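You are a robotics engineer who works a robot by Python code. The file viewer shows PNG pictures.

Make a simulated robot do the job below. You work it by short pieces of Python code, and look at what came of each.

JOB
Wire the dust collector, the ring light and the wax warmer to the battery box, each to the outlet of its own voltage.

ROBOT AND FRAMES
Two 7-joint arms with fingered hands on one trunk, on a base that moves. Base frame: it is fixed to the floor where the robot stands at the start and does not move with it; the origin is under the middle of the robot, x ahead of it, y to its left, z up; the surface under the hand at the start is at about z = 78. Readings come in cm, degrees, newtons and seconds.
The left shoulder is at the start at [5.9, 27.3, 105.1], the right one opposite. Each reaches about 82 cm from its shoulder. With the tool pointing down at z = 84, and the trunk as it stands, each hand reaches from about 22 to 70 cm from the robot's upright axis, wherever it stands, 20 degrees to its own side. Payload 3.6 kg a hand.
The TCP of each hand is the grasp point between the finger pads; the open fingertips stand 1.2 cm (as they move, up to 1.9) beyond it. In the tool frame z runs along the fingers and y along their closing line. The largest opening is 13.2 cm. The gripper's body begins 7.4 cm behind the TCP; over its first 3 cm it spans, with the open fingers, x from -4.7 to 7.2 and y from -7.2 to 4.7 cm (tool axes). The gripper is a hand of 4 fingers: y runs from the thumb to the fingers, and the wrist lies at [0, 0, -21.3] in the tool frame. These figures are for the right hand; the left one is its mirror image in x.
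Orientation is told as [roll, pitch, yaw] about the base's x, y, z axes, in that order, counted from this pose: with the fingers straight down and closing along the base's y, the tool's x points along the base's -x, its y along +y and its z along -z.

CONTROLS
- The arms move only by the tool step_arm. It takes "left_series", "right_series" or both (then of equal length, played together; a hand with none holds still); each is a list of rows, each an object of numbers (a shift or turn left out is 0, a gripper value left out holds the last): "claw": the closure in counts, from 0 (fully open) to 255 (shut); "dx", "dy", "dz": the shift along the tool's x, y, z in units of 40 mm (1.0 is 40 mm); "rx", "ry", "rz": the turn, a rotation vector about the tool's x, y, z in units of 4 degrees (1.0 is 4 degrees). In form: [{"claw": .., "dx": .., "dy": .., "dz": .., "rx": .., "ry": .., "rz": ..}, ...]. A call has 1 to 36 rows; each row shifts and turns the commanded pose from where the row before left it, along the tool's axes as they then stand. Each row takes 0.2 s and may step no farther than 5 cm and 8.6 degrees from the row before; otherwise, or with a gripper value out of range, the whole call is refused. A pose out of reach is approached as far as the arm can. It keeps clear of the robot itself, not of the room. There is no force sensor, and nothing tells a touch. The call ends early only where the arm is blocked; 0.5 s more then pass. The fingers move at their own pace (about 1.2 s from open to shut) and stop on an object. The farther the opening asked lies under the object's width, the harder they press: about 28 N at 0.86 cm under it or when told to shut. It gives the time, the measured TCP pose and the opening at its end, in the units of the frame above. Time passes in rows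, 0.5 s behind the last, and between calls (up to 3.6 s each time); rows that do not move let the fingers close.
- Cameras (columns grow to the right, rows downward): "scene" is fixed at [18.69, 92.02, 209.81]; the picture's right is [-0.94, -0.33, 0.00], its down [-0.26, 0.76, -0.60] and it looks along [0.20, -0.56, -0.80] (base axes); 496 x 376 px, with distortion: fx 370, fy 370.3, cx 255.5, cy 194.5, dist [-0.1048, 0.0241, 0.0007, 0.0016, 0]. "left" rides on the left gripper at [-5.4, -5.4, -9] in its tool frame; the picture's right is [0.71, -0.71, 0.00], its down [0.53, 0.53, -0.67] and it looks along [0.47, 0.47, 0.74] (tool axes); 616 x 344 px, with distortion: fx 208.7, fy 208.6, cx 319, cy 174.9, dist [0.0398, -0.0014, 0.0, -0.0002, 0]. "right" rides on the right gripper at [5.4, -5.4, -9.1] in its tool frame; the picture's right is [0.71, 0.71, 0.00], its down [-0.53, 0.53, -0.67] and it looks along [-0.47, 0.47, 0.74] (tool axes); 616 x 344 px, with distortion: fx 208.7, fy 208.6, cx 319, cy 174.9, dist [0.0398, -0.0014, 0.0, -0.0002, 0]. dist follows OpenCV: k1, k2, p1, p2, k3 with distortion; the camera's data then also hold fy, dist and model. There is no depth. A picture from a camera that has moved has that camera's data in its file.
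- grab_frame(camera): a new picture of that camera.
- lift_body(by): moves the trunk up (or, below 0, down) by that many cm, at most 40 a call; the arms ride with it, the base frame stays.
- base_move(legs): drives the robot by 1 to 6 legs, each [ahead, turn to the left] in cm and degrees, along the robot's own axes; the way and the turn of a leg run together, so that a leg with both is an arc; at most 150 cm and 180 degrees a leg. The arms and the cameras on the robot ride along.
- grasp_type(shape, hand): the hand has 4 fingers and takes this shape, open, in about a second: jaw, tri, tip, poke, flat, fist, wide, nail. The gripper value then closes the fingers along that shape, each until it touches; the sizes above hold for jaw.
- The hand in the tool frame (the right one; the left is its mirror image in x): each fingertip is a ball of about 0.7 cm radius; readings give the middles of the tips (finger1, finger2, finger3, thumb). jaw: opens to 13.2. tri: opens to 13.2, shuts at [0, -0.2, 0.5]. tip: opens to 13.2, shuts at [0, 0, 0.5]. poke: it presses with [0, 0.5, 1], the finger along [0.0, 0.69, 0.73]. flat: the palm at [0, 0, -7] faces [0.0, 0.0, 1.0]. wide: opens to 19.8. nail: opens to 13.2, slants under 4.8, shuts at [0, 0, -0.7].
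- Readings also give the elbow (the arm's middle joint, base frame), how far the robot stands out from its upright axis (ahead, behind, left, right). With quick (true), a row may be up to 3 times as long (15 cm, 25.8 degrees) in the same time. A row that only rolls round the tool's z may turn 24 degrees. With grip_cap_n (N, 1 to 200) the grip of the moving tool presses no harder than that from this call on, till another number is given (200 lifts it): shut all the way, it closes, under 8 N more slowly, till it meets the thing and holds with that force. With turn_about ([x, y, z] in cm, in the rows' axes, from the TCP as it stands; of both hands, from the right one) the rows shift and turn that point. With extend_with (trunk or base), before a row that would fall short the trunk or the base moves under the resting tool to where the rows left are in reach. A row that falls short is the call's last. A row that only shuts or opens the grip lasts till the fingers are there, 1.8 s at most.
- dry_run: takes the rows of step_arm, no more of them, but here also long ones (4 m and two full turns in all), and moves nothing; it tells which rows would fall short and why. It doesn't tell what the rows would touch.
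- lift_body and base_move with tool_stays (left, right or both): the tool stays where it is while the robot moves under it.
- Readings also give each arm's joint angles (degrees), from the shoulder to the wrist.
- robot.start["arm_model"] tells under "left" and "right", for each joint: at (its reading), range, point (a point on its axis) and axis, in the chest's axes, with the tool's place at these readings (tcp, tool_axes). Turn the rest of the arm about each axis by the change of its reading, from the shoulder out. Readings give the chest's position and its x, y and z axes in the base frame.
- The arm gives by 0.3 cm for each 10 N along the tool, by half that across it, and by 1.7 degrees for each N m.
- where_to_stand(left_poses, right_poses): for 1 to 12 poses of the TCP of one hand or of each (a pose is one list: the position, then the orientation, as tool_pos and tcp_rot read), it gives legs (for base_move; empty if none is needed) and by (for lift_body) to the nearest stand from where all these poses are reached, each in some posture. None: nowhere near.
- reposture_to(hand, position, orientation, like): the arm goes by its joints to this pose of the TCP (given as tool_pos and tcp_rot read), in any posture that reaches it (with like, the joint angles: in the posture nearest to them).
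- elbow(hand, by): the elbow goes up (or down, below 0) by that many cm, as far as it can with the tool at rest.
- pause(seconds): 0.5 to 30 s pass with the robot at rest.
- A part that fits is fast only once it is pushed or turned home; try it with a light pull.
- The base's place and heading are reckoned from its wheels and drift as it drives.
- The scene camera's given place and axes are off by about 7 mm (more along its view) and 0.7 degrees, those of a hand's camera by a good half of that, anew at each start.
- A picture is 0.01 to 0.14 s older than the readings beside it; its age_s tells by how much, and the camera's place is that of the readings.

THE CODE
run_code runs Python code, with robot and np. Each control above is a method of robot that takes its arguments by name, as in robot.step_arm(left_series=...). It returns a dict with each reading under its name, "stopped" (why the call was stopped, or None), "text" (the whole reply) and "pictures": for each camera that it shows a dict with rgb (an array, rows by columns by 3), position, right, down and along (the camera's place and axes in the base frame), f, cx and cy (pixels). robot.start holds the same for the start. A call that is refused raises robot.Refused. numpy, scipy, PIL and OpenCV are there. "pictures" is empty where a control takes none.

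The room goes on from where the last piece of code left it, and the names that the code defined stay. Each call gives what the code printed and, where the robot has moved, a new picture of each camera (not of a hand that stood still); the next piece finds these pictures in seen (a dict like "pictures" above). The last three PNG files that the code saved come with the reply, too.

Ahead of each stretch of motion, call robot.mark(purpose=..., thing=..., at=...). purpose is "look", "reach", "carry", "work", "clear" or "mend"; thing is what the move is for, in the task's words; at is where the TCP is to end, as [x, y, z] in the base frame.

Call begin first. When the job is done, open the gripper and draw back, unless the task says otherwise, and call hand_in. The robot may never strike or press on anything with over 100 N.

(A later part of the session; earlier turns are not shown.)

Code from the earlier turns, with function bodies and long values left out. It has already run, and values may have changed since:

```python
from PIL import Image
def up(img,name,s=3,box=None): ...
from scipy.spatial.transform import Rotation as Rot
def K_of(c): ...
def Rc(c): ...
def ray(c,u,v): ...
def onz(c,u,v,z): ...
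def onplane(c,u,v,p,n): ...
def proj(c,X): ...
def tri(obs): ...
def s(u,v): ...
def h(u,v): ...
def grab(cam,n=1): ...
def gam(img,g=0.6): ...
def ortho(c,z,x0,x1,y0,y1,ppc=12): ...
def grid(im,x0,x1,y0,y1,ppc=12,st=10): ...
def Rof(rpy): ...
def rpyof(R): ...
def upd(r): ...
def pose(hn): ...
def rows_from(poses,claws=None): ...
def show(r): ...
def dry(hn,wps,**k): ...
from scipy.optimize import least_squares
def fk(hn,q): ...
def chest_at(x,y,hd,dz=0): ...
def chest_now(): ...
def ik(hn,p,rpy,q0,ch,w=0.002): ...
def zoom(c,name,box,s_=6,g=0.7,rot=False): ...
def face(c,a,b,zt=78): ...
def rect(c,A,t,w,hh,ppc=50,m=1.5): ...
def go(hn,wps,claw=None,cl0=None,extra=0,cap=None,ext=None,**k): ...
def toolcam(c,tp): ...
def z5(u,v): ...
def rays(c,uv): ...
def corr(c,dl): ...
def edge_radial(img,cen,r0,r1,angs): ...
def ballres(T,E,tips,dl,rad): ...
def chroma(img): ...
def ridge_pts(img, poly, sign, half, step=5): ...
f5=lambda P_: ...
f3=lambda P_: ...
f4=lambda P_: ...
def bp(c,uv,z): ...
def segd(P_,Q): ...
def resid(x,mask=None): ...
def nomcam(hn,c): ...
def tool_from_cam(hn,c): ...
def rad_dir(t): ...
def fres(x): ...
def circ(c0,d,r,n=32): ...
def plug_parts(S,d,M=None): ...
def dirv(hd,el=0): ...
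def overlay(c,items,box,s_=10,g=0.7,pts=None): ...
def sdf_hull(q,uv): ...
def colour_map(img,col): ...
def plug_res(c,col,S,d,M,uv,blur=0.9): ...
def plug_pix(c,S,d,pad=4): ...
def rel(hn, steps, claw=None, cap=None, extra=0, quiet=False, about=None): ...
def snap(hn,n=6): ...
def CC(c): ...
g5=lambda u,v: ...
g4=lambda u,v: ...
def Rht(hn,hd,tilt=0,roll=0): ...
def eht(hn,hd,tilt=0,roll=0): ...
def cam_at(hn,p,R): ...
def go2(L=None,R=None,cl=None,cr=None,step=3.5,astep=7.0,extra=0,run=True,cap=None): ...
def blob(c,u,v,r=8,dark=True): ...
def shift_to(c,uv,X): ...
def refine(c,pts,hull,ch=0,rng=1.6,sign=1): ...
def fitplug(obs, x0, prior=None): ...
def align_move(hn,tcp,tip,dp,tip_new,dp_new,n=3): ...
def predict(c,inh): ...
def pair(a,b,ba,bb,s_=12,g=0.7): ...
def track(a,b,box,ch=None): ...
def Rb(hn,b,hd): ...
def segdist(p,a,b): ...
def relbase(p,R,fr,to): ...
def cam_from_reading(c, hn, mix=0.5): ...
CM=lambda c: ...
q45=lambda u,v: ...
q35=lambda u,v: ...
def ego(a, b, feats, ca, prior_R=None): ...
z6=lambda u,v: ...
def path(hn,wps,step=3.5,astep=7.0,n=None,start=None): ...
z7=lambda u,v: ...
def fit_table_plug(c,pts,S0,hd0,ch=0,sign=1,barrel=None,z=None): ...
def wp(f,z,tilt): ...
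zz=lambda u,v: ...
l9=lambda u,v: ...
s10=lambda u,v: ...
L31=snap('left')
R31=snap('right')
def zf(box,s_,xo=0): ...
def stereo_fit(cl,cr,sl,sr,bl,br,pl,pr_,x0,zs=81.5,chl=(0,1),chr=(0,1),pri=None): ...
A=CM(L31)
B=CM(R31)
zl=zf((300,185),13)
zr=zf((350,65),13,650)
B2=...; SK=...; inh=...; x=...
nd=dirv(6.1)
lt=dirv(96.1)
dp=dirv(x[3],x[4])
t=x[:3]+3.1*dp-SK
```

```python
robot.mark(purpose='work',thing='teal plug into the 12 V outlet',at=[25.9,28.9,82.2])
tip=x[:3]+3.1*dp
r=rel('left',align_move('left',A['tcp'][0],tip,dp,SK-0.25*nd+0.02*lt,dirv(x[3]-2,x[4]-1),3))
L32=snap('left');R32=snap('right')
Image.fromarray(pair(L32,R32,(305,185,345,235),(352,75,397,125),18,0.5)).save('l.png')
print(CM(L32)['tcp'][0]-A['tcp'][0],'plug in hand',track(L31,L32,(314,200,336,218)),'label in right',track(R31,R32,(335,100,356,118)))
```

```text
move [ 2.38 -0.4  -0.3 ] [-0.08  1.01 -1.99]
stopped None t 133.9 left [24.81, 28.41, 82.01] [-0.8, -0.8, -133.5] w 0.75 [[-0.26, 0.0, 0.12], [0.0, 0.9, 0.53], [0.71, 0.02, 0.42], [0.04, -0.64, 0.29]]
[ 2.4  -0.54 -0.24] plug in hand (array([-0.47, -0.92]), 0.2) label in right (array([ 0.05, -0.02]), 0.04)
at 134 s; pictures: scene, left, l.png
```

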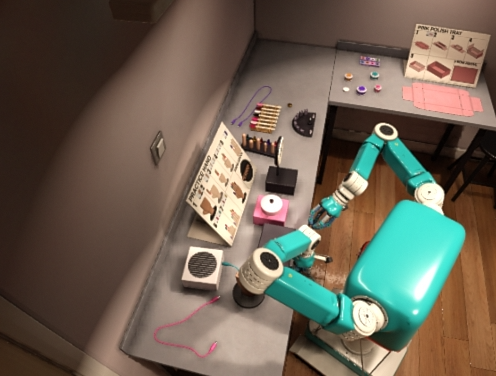

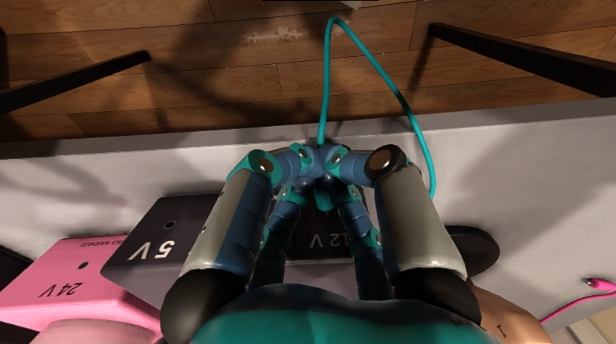

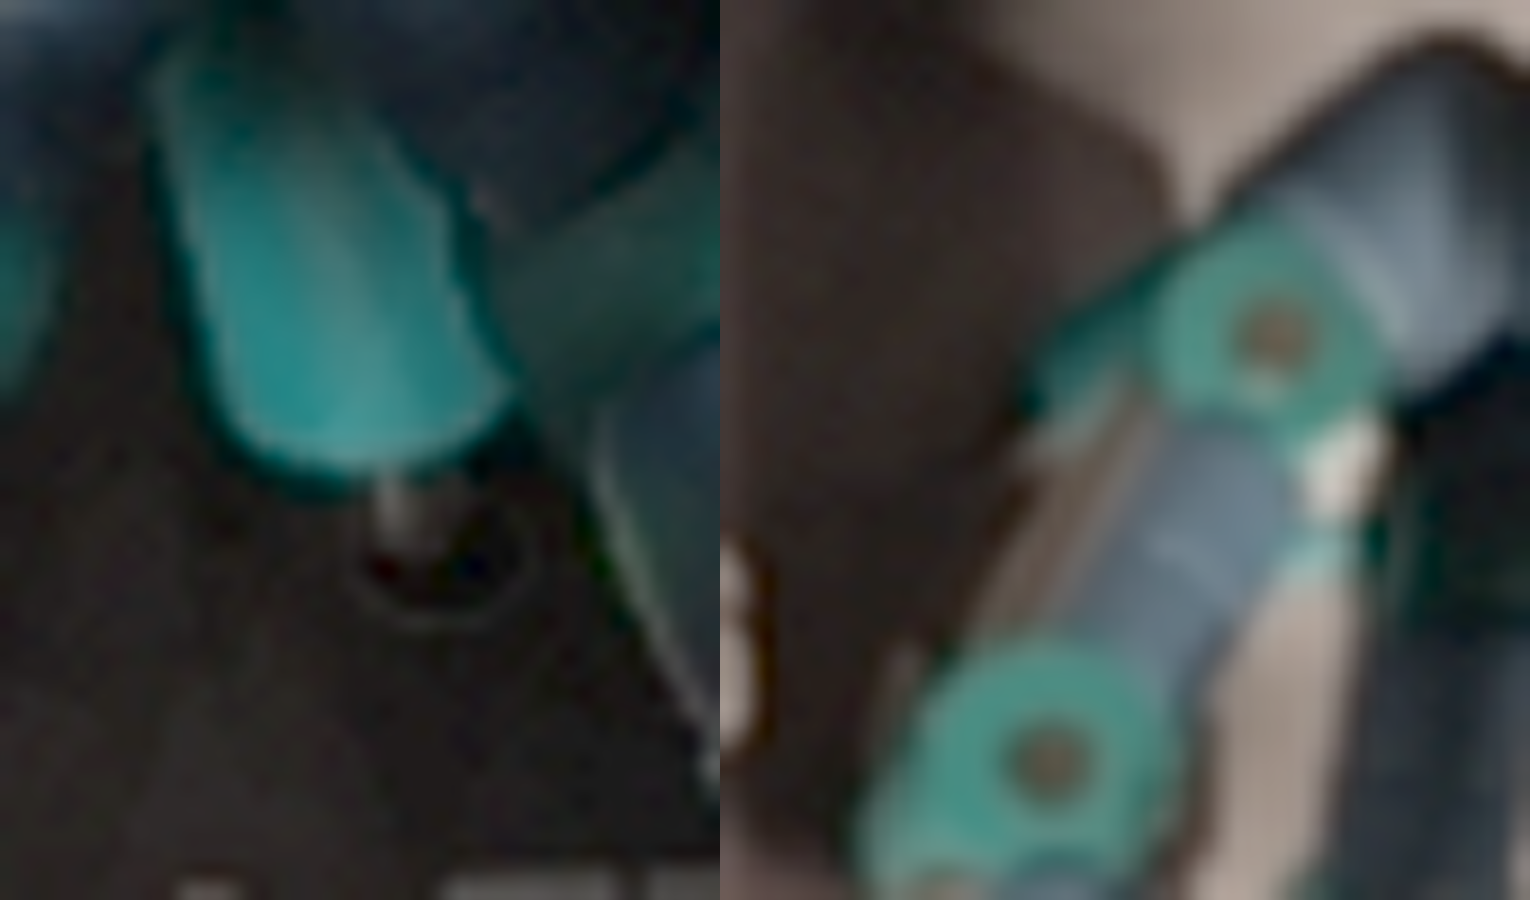

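```python
def moved(cl,w,D):
    c=dict(cl);Rw=Rot.from_rotvec(w,degrees=True).as_matrix();p0,R0_=cl['tcp']
    c['position']=p0+D+Rw@(cl['position']-p0)
    for k in('right','down','along'): c[k]=Rw@cl[k]
    c['tcp']=(p0+D,Rw@R0_);return c
def resolve(cl,cr,SK,sl_new,pins,w,D0):
    # pins: (pixel before, pixel after, point in the tool frame)
    def f(D):
        c=moved(cl,w,D);r_=[(proj(c,SK)[0]-sl_new)/0.3]
        for a,b,t in pins:
            r_.append((proj(cr,c['tcp'][0]+c['tcp'][1]@t)[0]-proj(cr,cl['tcp'][0]+cl['tcp'][1]@t)[0]-(np.array(b)-a))/0.25)
        return np.concatenate(r_)
    s_=least_squares(f,D0);print('shift',s_.x,np.round(s_.fun,1));return moved(cl,w,s_.x)
pa=[blob(dict(rgb=255-R31['rgb'][...,[0,0,0]]),*p,4)[:2] for p in zr([(1402,343),(1234,668)])]
z2=zf((352,75),18,720);pb=[blob(dict(rgb=255-R32['rgb'][...,[0,0,0]]),*p,4)[:2] for p in z2([(1277,338),(1052,762)])];print(pa,pb)
w=Rot.from_matrix(CM(L32)['tcp'][1]@A['tcp'][1].T).as_rotvec(degrees=True);print(w)
A2=resolve(A,B2,SK,np.array([329.2,215.3]),[(pa[0],pb[0],[-.7,2.45,-.7]),(pa[1],pb[1],[-.75,3.8,-3.15])],w,np.array([2.4,-.5,-.25]))
S_,d_=predict(A2,inh);t=S_+3.1*d_-SK;print('tip along,left,up',t@nd,t@lt,t[2],'hd',np.degrees(np.arctan2(d_[1],d_[0])),np.degrees(np.arcsin(d_[2])))
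A2['rgb']=L32['rgb'];Image.fromarray(np.hstack([overlay(A2,[(S_,d_)],(305,185,345,235),18,0.5,pts=[circ(SK,nd,.36)]),overlay(dict(B2,rgb=R32['rgb']),[(S_,d_)],(352,75,397,125),18,0.5,pts=[circ(SK,nd,.36)])])).save('l.png')
```

```text
[(np.float64(407.12015503875966), np.float64(92.07751937984496)), (np.float64(395.14814814814815), np.float64(115.62962962962963))] [(np.float64(381.9411764705883), np.float64(95.23529411764706)), (np.float64(371.92857142857144), np.float64(118.07142857142857))]
[-0.27  0.91 -1.89]
shift [ 2.31 -0.54 -0.18] [-0.  -1.8  3.4  0.6 -2.5 -2.3]
tip along,left,up -0.33397118087563327 -0.11363304479691592 0.13142404974180977 hd 13.017597280907232 4.411226913194274
at 134 s; pictures: l.png
```

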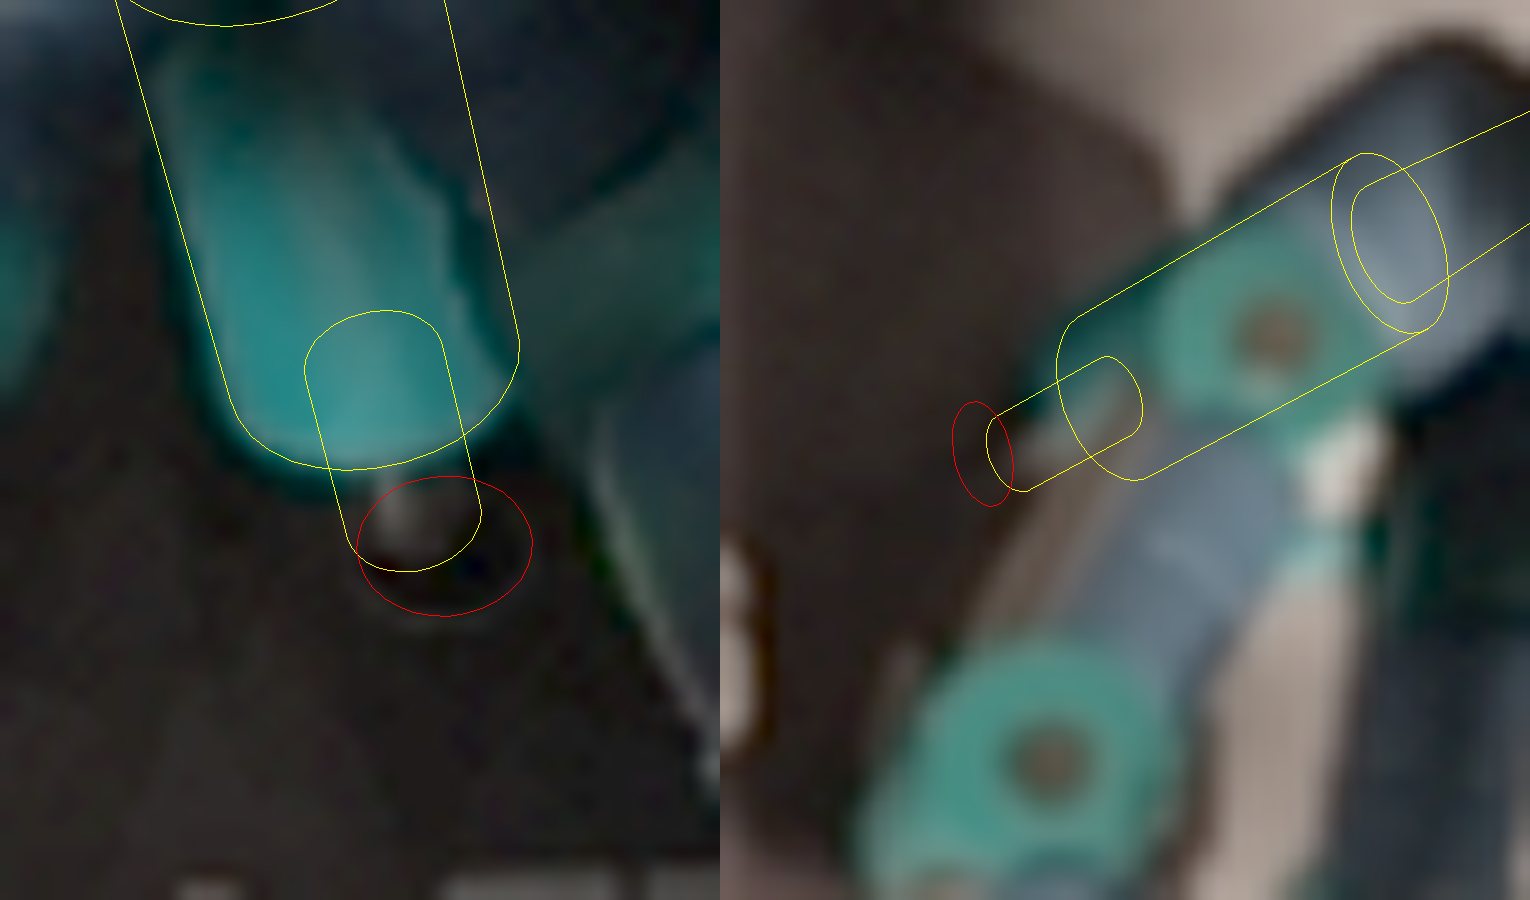

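```python
def pin(c,p): return np.array(blob(dict(rgb=np.clip(128+2*(c['rgb'][...,[1,1,1]].astype(int)-c['rgb'][...,[0,0,0]]),0,255)),*p,4.6)[:2])
pa=[pin(R31,p) for p in zr([(1402,343),(1234,668)])];pb=[pin(R32,p) for p in z2([(1277,338),(1052,762)])];print(pa,pb)
A2=resolve(A,B2,SK,np.array([329.2,215.5]),[(pa[0],pb[0],[-.7,2.45,-.7]),(pa[1],pb[1],[-.75,3.8,-3.15])],w,np.array([2.4,-.5,-.25]))
S_,d_=predict(A2,inh);t=S_+3.1*d_-SK;print('tip along,left,up',t@nd,t@lt,t[2],'hd',np.degrees(np.arctan2(d_[1],d_[0])),np.degrees(np.arcsin(d_[2])))
```

```text
[array([407.53,  90.79]), array([394.68, 115.97])] [array([382.47,  93.28]), array([369.99, 116.99])]
shift [ 2.4  -0.53 -0.3 ] [ 0.  -0.6 -0.2 -0.1  0.5 -0.4]
tip along,left,up -0.2458711656472802 -0.11394238780415814 0.00965281066822854 hd 13.017597280907232 4.411226913194274
at 134 s; pictures: none, as the robot has not moved
```

```python
r=rel('left',[(0.15*nd+0.11*lt,),(0.25*nd+0.01*lt,),(0.2*nd,)])
L33=snap('left');R33=snap('right');print('box',track(R32,R33,(300,80,335,108)))
Image.fromarray(pair(L33,R33,(305,185,345,235),(352,75,397,125),18,0.5)).save('l.png')
```

```text
stopped None t 137.1 left [25.22, 28.68, 82.05] [-0.9, -0.8, -133.6] w 0.75 [[-0.26, 0.0, 0.12], [0.0, 0.9, 0.53], [0.71, 0.02, 0.42], [0.04, -0.64, 0.29]]
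box (array([-0.21, -0.07]), 0.01)
at 137 s; pictures: scene, left, l.png
```

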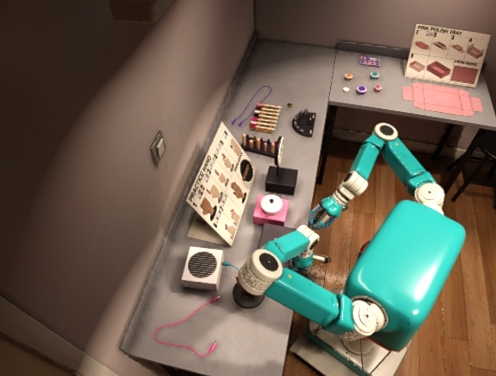

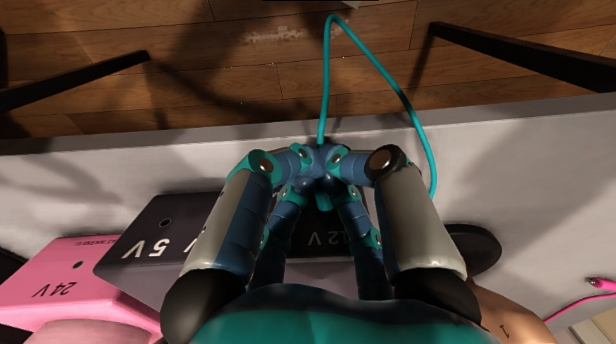

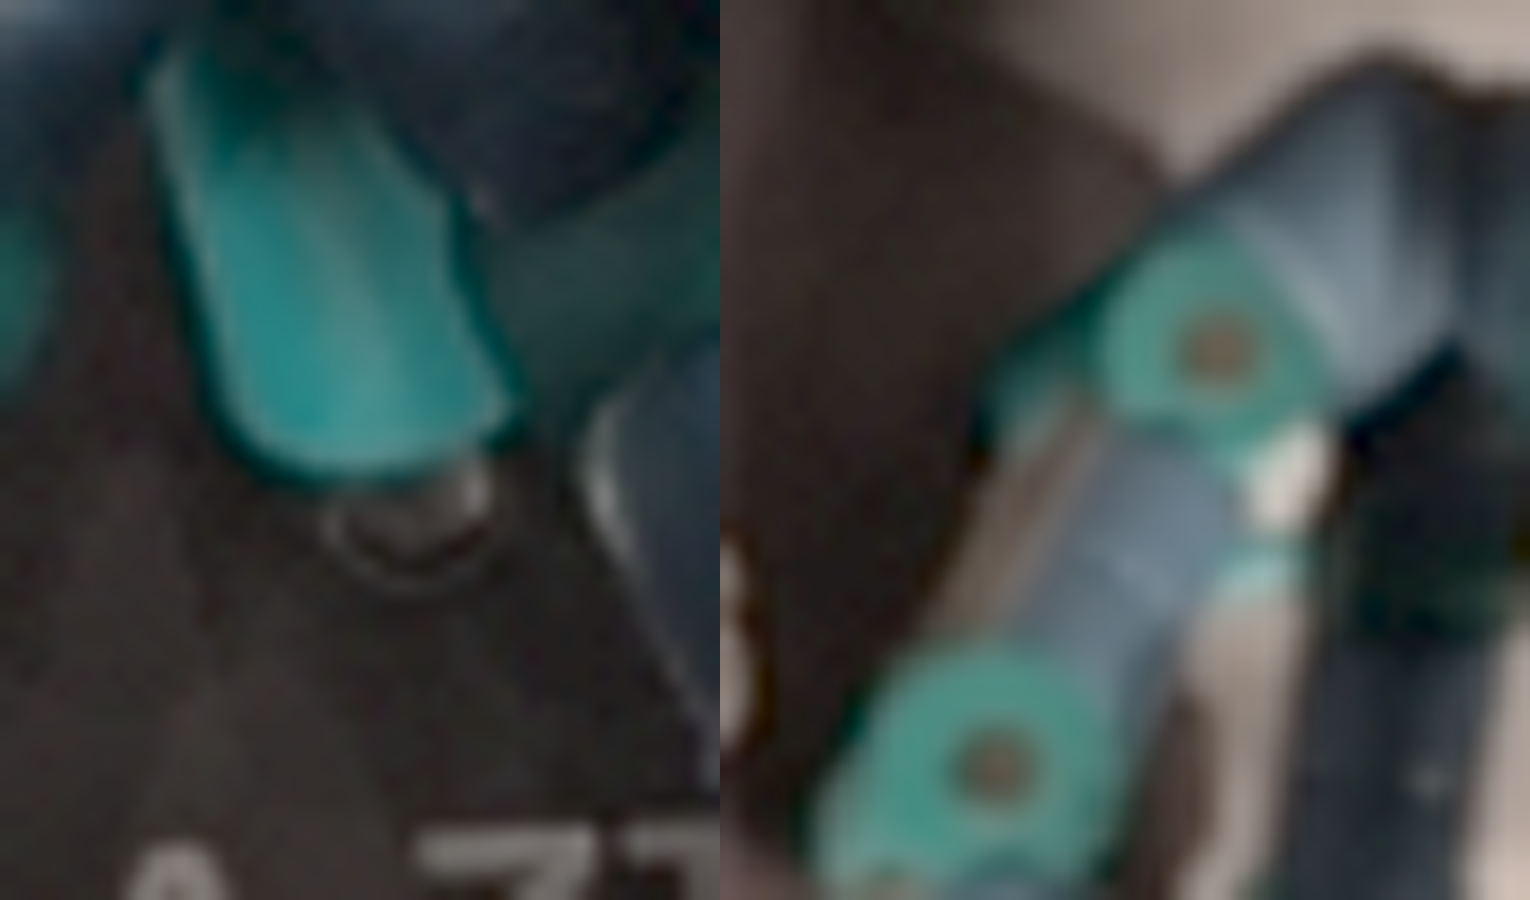

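```python
Dm=0.45*lt+[0,0,0.28]+0.2*nd;wv=np.array([0,0,3.5])-1.5*lt
r=rel('left',[(Dm*k,wv*k) for k in(.3,.4,.3)])
L34=snap('left');R34=snap('right');print('box',track(R33,R34,(300,80,335,108)))
Image.fromarray(pair(L34,R34,(305,185,345,235),(352,75,397,125),18,0.5)).save('l.png')
pc_=[pin(R34,p+[-3.8,2.5]) for p in pb];print(pb,pc_)
```

```text
stopped None t 140.2 left [25.27, 29.11, 82.22] [-0.1, 0.1, -130.3] w 0.77 [[-0.26, 0.0, 0.12], [0.0, 0.9, 0.53], [0.71, 0.02, 0.42], [0.04, -0.64, 0.29]]
box (array([-0.14, -0.06]), 0.01)
[array([382.47,  93.28]), array([369.99, 116.99])] [array([380.89,  97.62]), array([369.12, 120.74])]
at 140 s; pictures: scene, left, l.png
```

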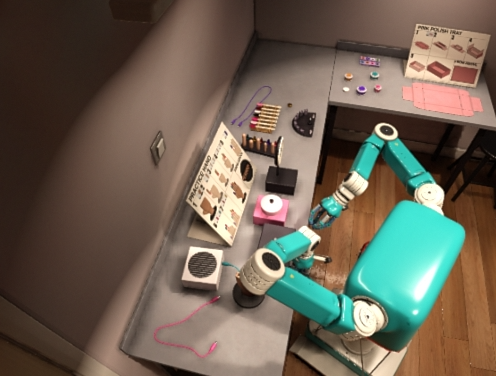

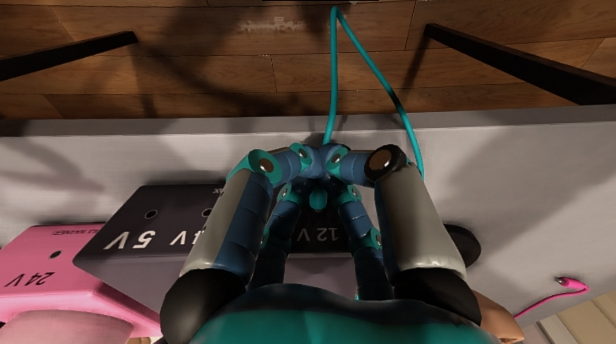

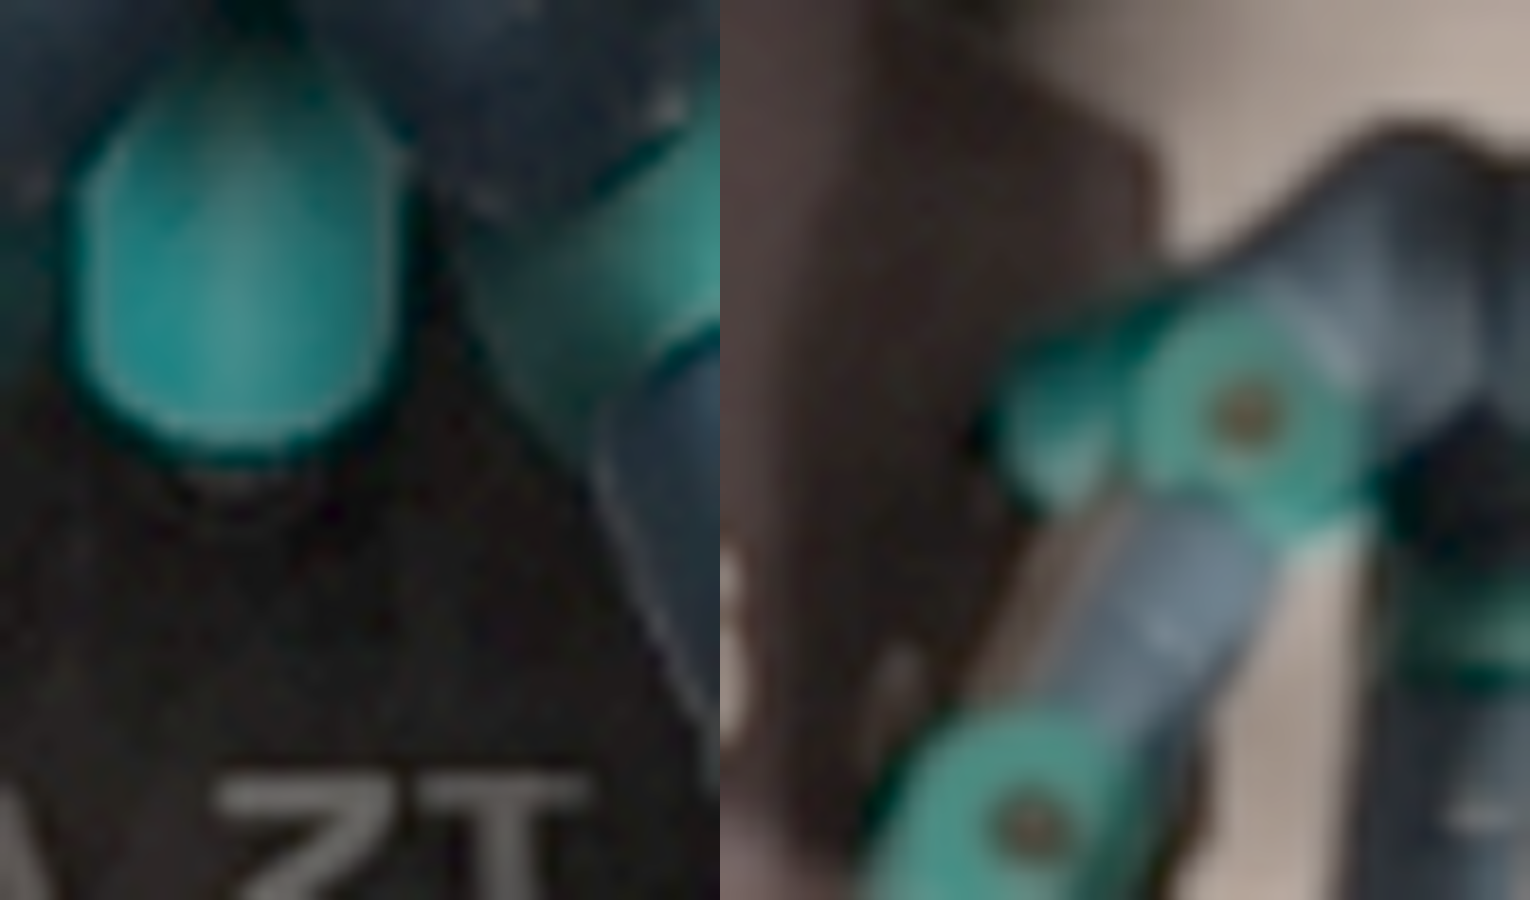

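```python
w=Rot.from_matrix(CM(L34)['tcp'][1]@A['tcp'][1].T).as_rotvec(degrees=True)
zl=zf((305,185),18);hole=np.array(zl([(240,462)])[0])
A3=resolve(A,B2,SK,hole,[(pa[0],pc_[0],[-.7,2.45,-.7]),(pa[1],pc_[1],[-.75,3.8,-3.15])],w,np.array([2.9,0,0]));A3['rgb']=L34['rgb'];B3=dict(B2,rgb=R34['rgb'])
bl=zl([(80,210),(80,300),(100,385),(160,435),(235,452),(310,440),(375,395),(398,300),(402,200)]);br=z2([(1010,368),(1080,328),(1150,298),(995,420),(1010,470),(1050,508),(1090,505)])
x3,sd,fu=fitplug([(A3,0,bl,.4),(B3,0,br,.5)],np.r_[SK-2.9*nd,4,0]);print(x3,sd,np.round(fu,1))
d3=dirv(x3[3],x3[4]);t=x3[:3]+3.1*d3-SK;print('tip along,left,up',t@nd,t@lt,t[2])
def knuckles(c,SK,nd,top=84.7):
    p,R=c['tcp']
    for t in([0,1,0],[1,0,0]) if c['hn']=='left' else ([0,1,0],[-1,0,0]):
        q=p+R@(np.array(t)*3.85+[0,0,-3.2]);print('knuckle: to face %.2f, over top %.2f'%((SK-q)@nd,q[2]-top))
knuckles(A3,SK,nd)
Image.fromarray(np.hstack([overlay(A3,[(x3[:3],d3)],(300,180,340,230),18,0.5,pts=[circ(SK,nd,.36)]),overlay(B3,[(x3[:3],d3)],(352,75,397,125),18,0.5,pts=[circ(SK,nd,.36)])])).save('l.png')
```

```text
shift [ 2.78  0.05 -0.21] [ 0.1 -0.8  0.1 -0.3  0.4 -0.5]
[26.81 29.01 81.62  7.13 -5.68] [0.07 0.07 0.21 2.44 6.84] [ 0.3  1.8  1.  -0.9 -1.5 -1.   0.2  1.1  2.   0.4 -1.2 -0.2  1.8  1.7  1.2  1. ]
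tip along,left,up 0.27680192322988967 0.04783035336829941 -0.1823609768806307
knuckle: to face 1.75, over top 0.61
knuckle: to face 1.62, over top 0.63
at 140 s; pictures: l.png
```

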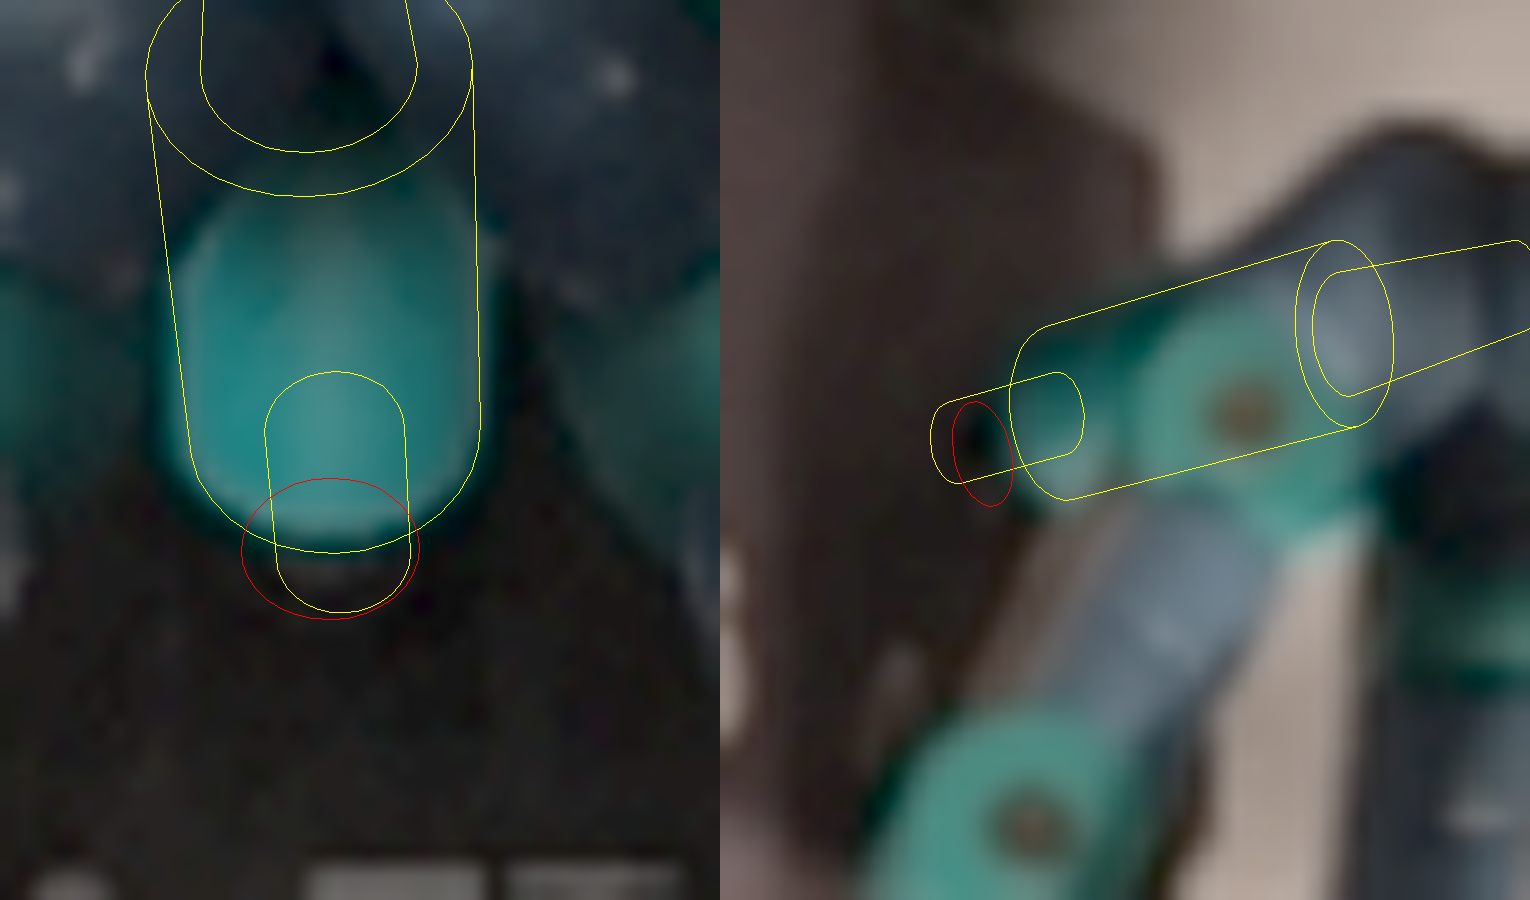

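```python
r=rel('left',[(0.25*nd-0.05*lt+[0,0,0.06],),(0.25*nd,)])
L35=snap('left');R35=snap('right');print('box',track(R34,R35,(300,80,335,108)),'label',track(L34,L35,(315,225,340,242)))
Image.fromarray(pair(L35,R35,(300,185,345,240),(352,75,397,130),16,0.5)).save('l.png')
```

```text
stopped None t 143.2 left [25.47, 29.16, 82.26] [-0.4, 0.2, -130.3] w 0.69 [[-0.26, 0.0, 0.12], [0.0, 0.9, 0.53], [0.71, 0.02, 0.42], [0.04, -0.64, 0.29]]
box (array([0.14, 0.76]), 0.01) label (array([ 1.55, -1.73]), 0.03)
at 143 s; pictures: scene, left, l.png
```

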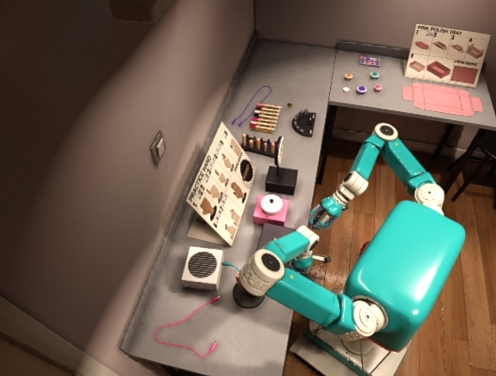

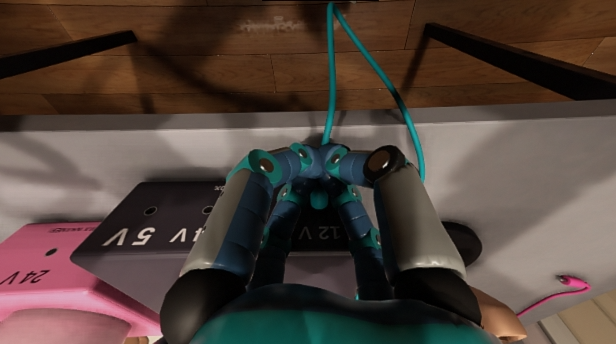

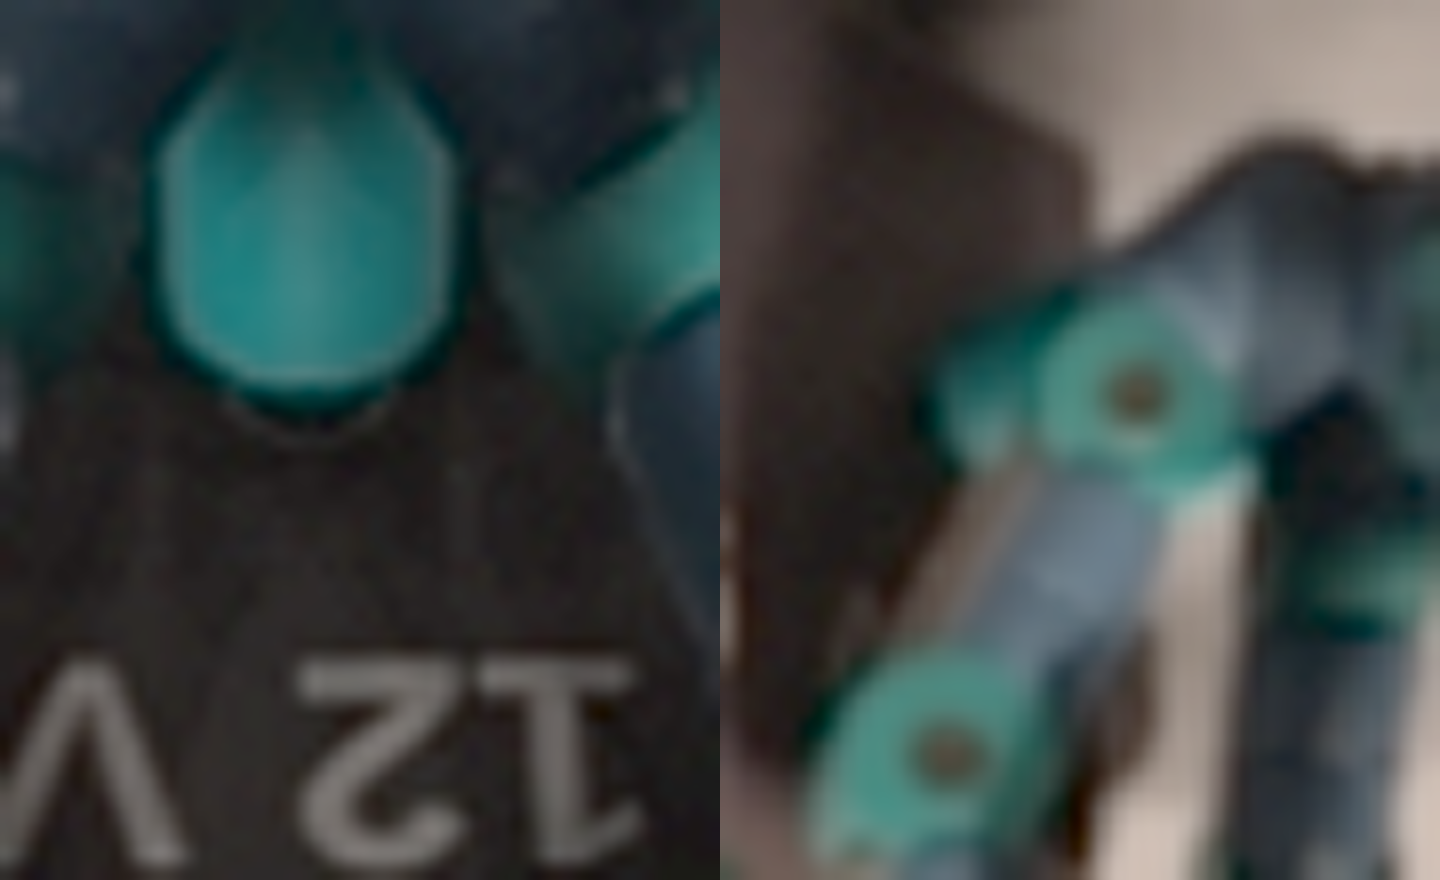

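```python
r=rel('left',[(0.2*nd,),(0.2*nd,)])
L36=snap('left');R36=snap('right');print('box',track(R35,R36,(300,80,335,108)),'label',track(L35,L36,(315,223,342,242)),'wax',track(L35,L36,(40,245,62,262)),'5V',track(L35,L36,(100,225,160,250)))
Image.fromarray(pair(L36,R36,(300,185,345,240),(352,75,397,130),16,0.5)).save('l.png')
```

```text
stopped None t 146.2 left [25.92, 29.18, 82.22] [-0.4, 0.3, -130.3] w 0.68 [[-0.26, 0.0, 0.12], [0.0, 0.9, 0.53], [0.71, 0.02, 0.42], [0.04, -0.64, 0.29]]
box (array([0.1 , 0.86]), 0.01) label (array([ 2.27, -1.57]), 0.08) wax (array([-3.14, -3.09]), 0.0) 5V (array([ 0.79, -3.88]), 0.03)
at 146 s; pictures: scene, left, l.png
```

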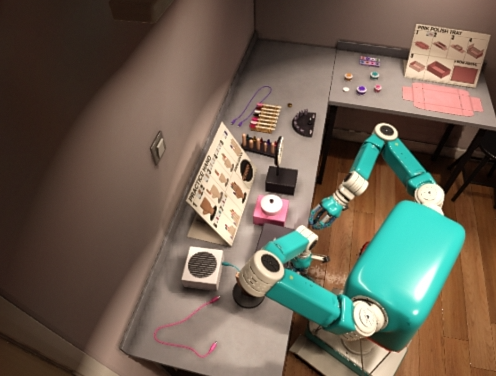

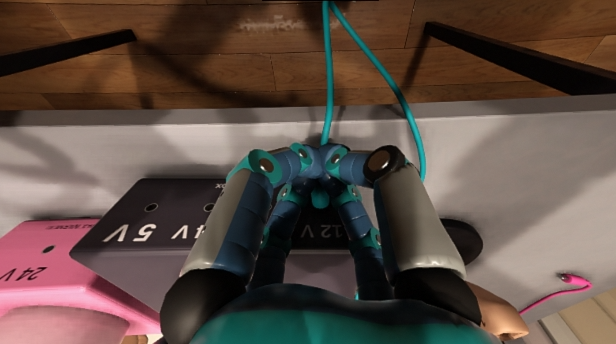

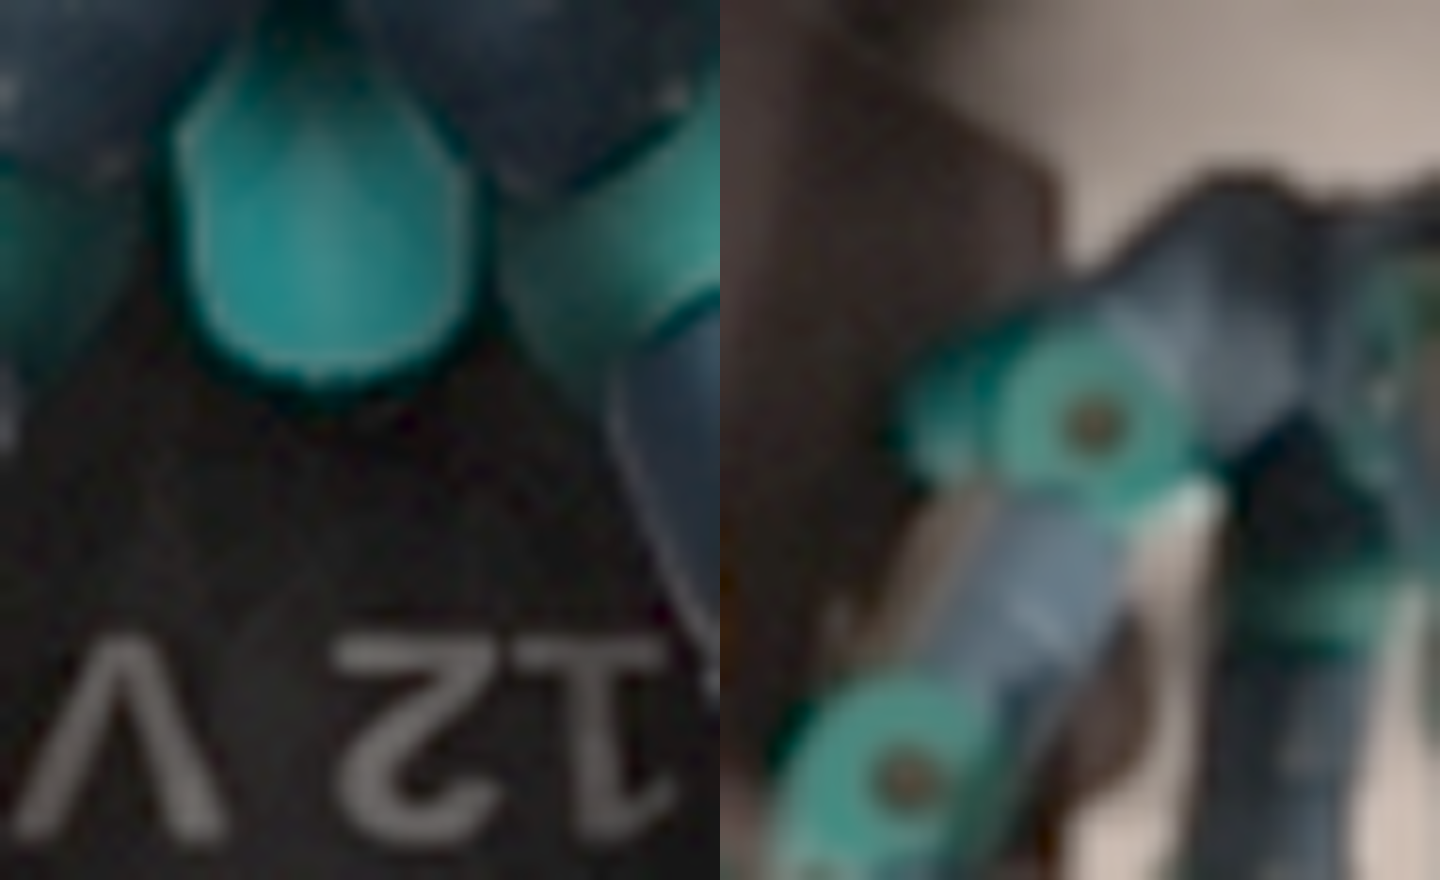

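```python
robot.mark(purpose='work',thing='hold the battery box',at=[36.5,22,85.9])
r=go2(R=[([32,18.5,91.5],eht('right',45,28)),([36.3,21.8,88],eht('right',42,15)),([36.5,22,86.8],eht('right',42,15))],cr=240)
r=rel('right',[([0,0,-0.6],),([0,0,-0.55],)]);show(r)
L37=snap('left');R37=snap('right')
print('label',track(L36,L37,(317,222,344,240)),'wax',track(L36,L37,(37,242,59,259)))
Image.fromarray(pair(L37,R37,(295,180,355,250),(400,60,520,130),9,0.5)).save('l.png')
```

```text
stopped None t 148.9
left [25.98, 29.18, 82.25] [-0.3, 0.3, -130.2] w 0.68 q [120.7, 49.8, -109.9, 131.1, 101.8, -55.3, 73.9] el [33.36, 52.27, 119.8]
right [36.53, 21.95, 86.89] [10.6, -10.7, -3.7] w 0.75 q [101.9, 18.6, -75.0, 83.5, 90.3, -74.9, -20.2] el [18.03, -7.09, 107.82]
stopped None t 149.8 right [36.57, 21.82, 86.42] [11.0, -10.9, -3.8] w 0.85 [[0.92, -0.03, 0.4], [0.06, 1.03, 0.58], [-1.02, -0.03, 0.5], [0.0, -0.84, 0.37]]
stopped None t 149.8
left [25.98, 29.18, 82.27] [-0.3, 0.3, -130.2] w 0.68 q [120.6, 49.8, -110.0, 131.1, 101.7, -55.3, 73.9] el [33.36, 52.27, 119.8]
right [36.57, 21.82, 86.42] [11.0, -10.9, -3.8] w 0.85 q [101.2, 18.8, -75.3, 84.0, 89.5, -74.4, -19.9] el [18.1, -7.07, 107.39]
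label (array([ 0.01, -0.32]), 0.01) wax (array([-0.43, -0.69]), 0.29)
at 150 s; pictures: scene, right, l.png
```

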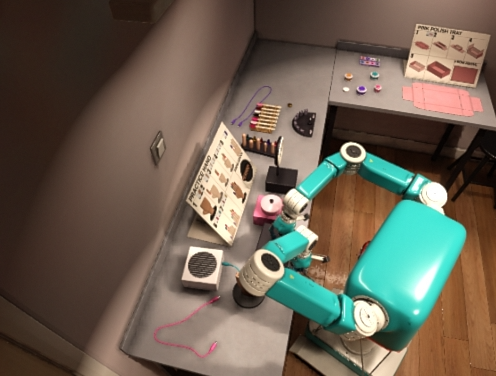

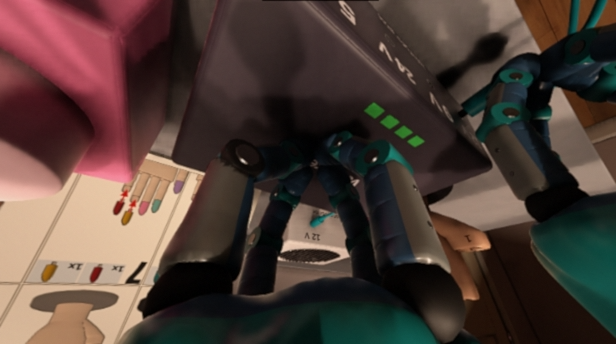

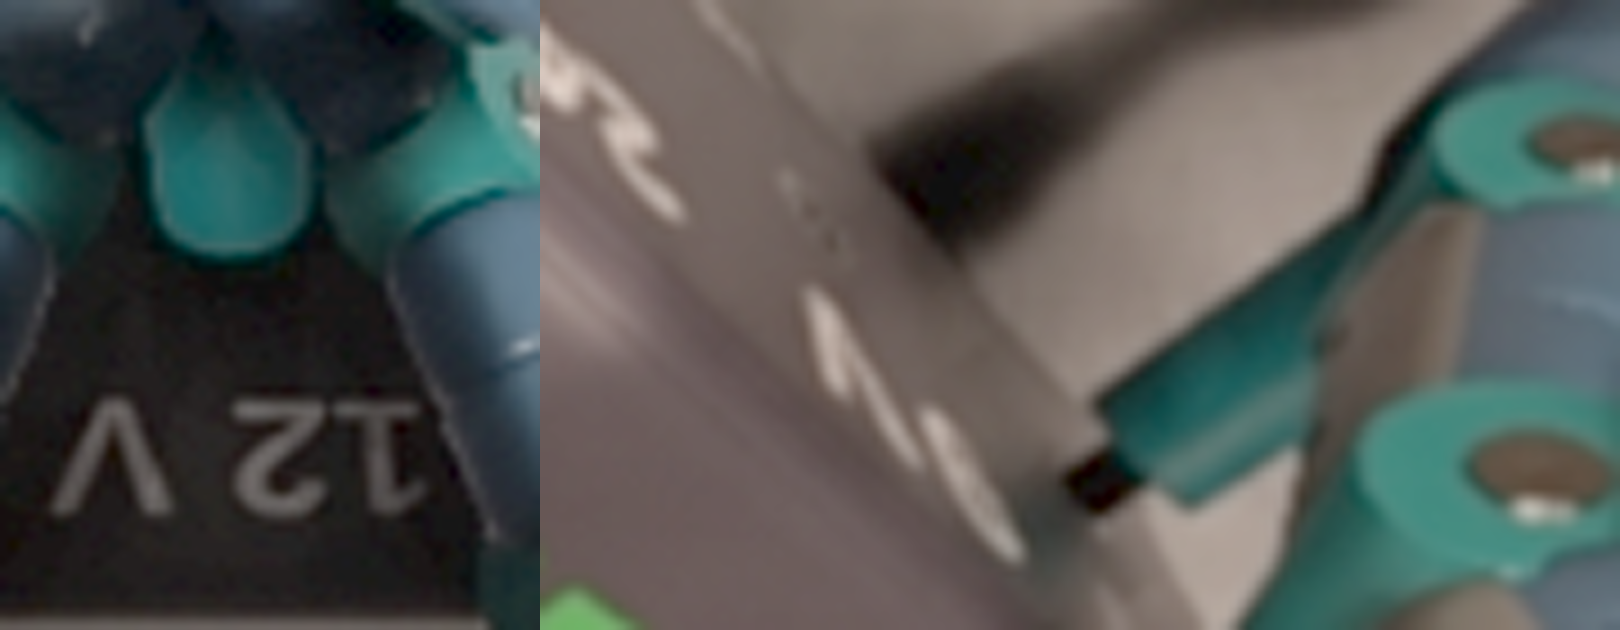

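```python
robot.mark(purpose='work',thing='teal plug into the 12 V outlet',at=[26.5,29.2,82.25])
nd=dirv(5);lt=dirv(95)
r=rel('left',[(0.25*nd,),(0.25*nd,)])
L38=snap('left');R38=snap('right')
print('label',track(L37,L38,(317,222,344,240)),'box',track(R37,R38,(360,98,430,150)))
Image.fromarray(pair(L38,R38,(295,180,355,250),(420,60,540,130),9,0.5)).save('l.png')
```

```text
stopped None t 150.9 left [26.29, 29.29, 82.22] [-0.6, 0.2, -130.3] w 0.68 [[-0.26, 0.0, 0.12], [0.0, 0.9, 0.53], [0.71, 0.02, 0.42], [0.04, -0.64, 0.29]]
label (array([0.23, 0.1 ]), 0.02) box (array([-1.79, -0.06]), 0.03)
at 151 s; pictures: scene, l.png
```

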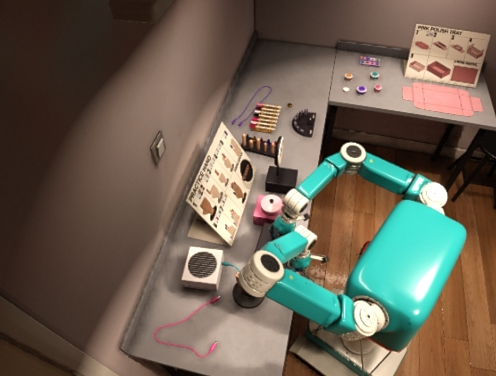

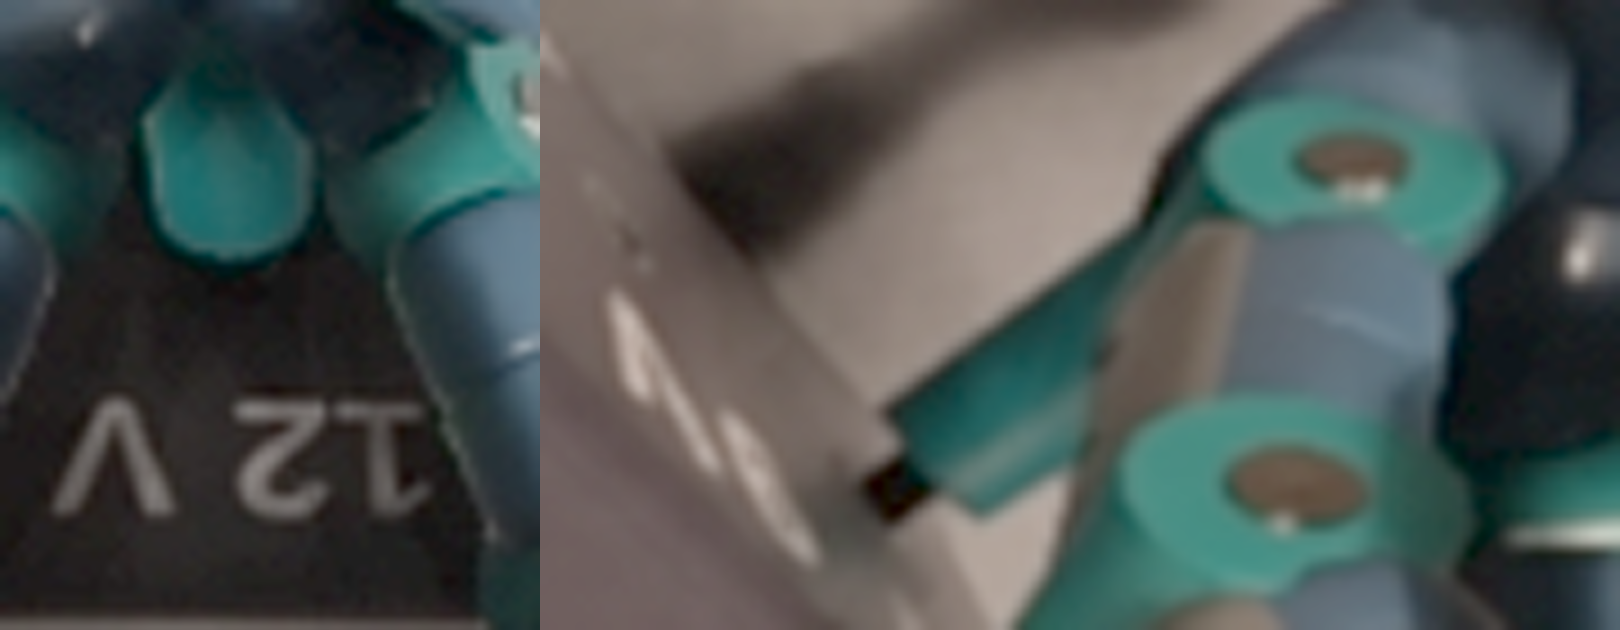

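```python
L38=snap('left',12);R38=snap('right',12);A=CM(L38);B=CM(R38)
zoom(R38,'r.png',(300,0,560,200),6,0.55);zoom(L38,'l.png',(60,160,400,270),4.5,0.5)
Image.fromarray(pair(L38,R38,(298,178,342,228),(450,75,505,125),16,0.55)).save('l2.png')
```

```text
at 154 s; pictures: r.png, l.png, l2.png
```

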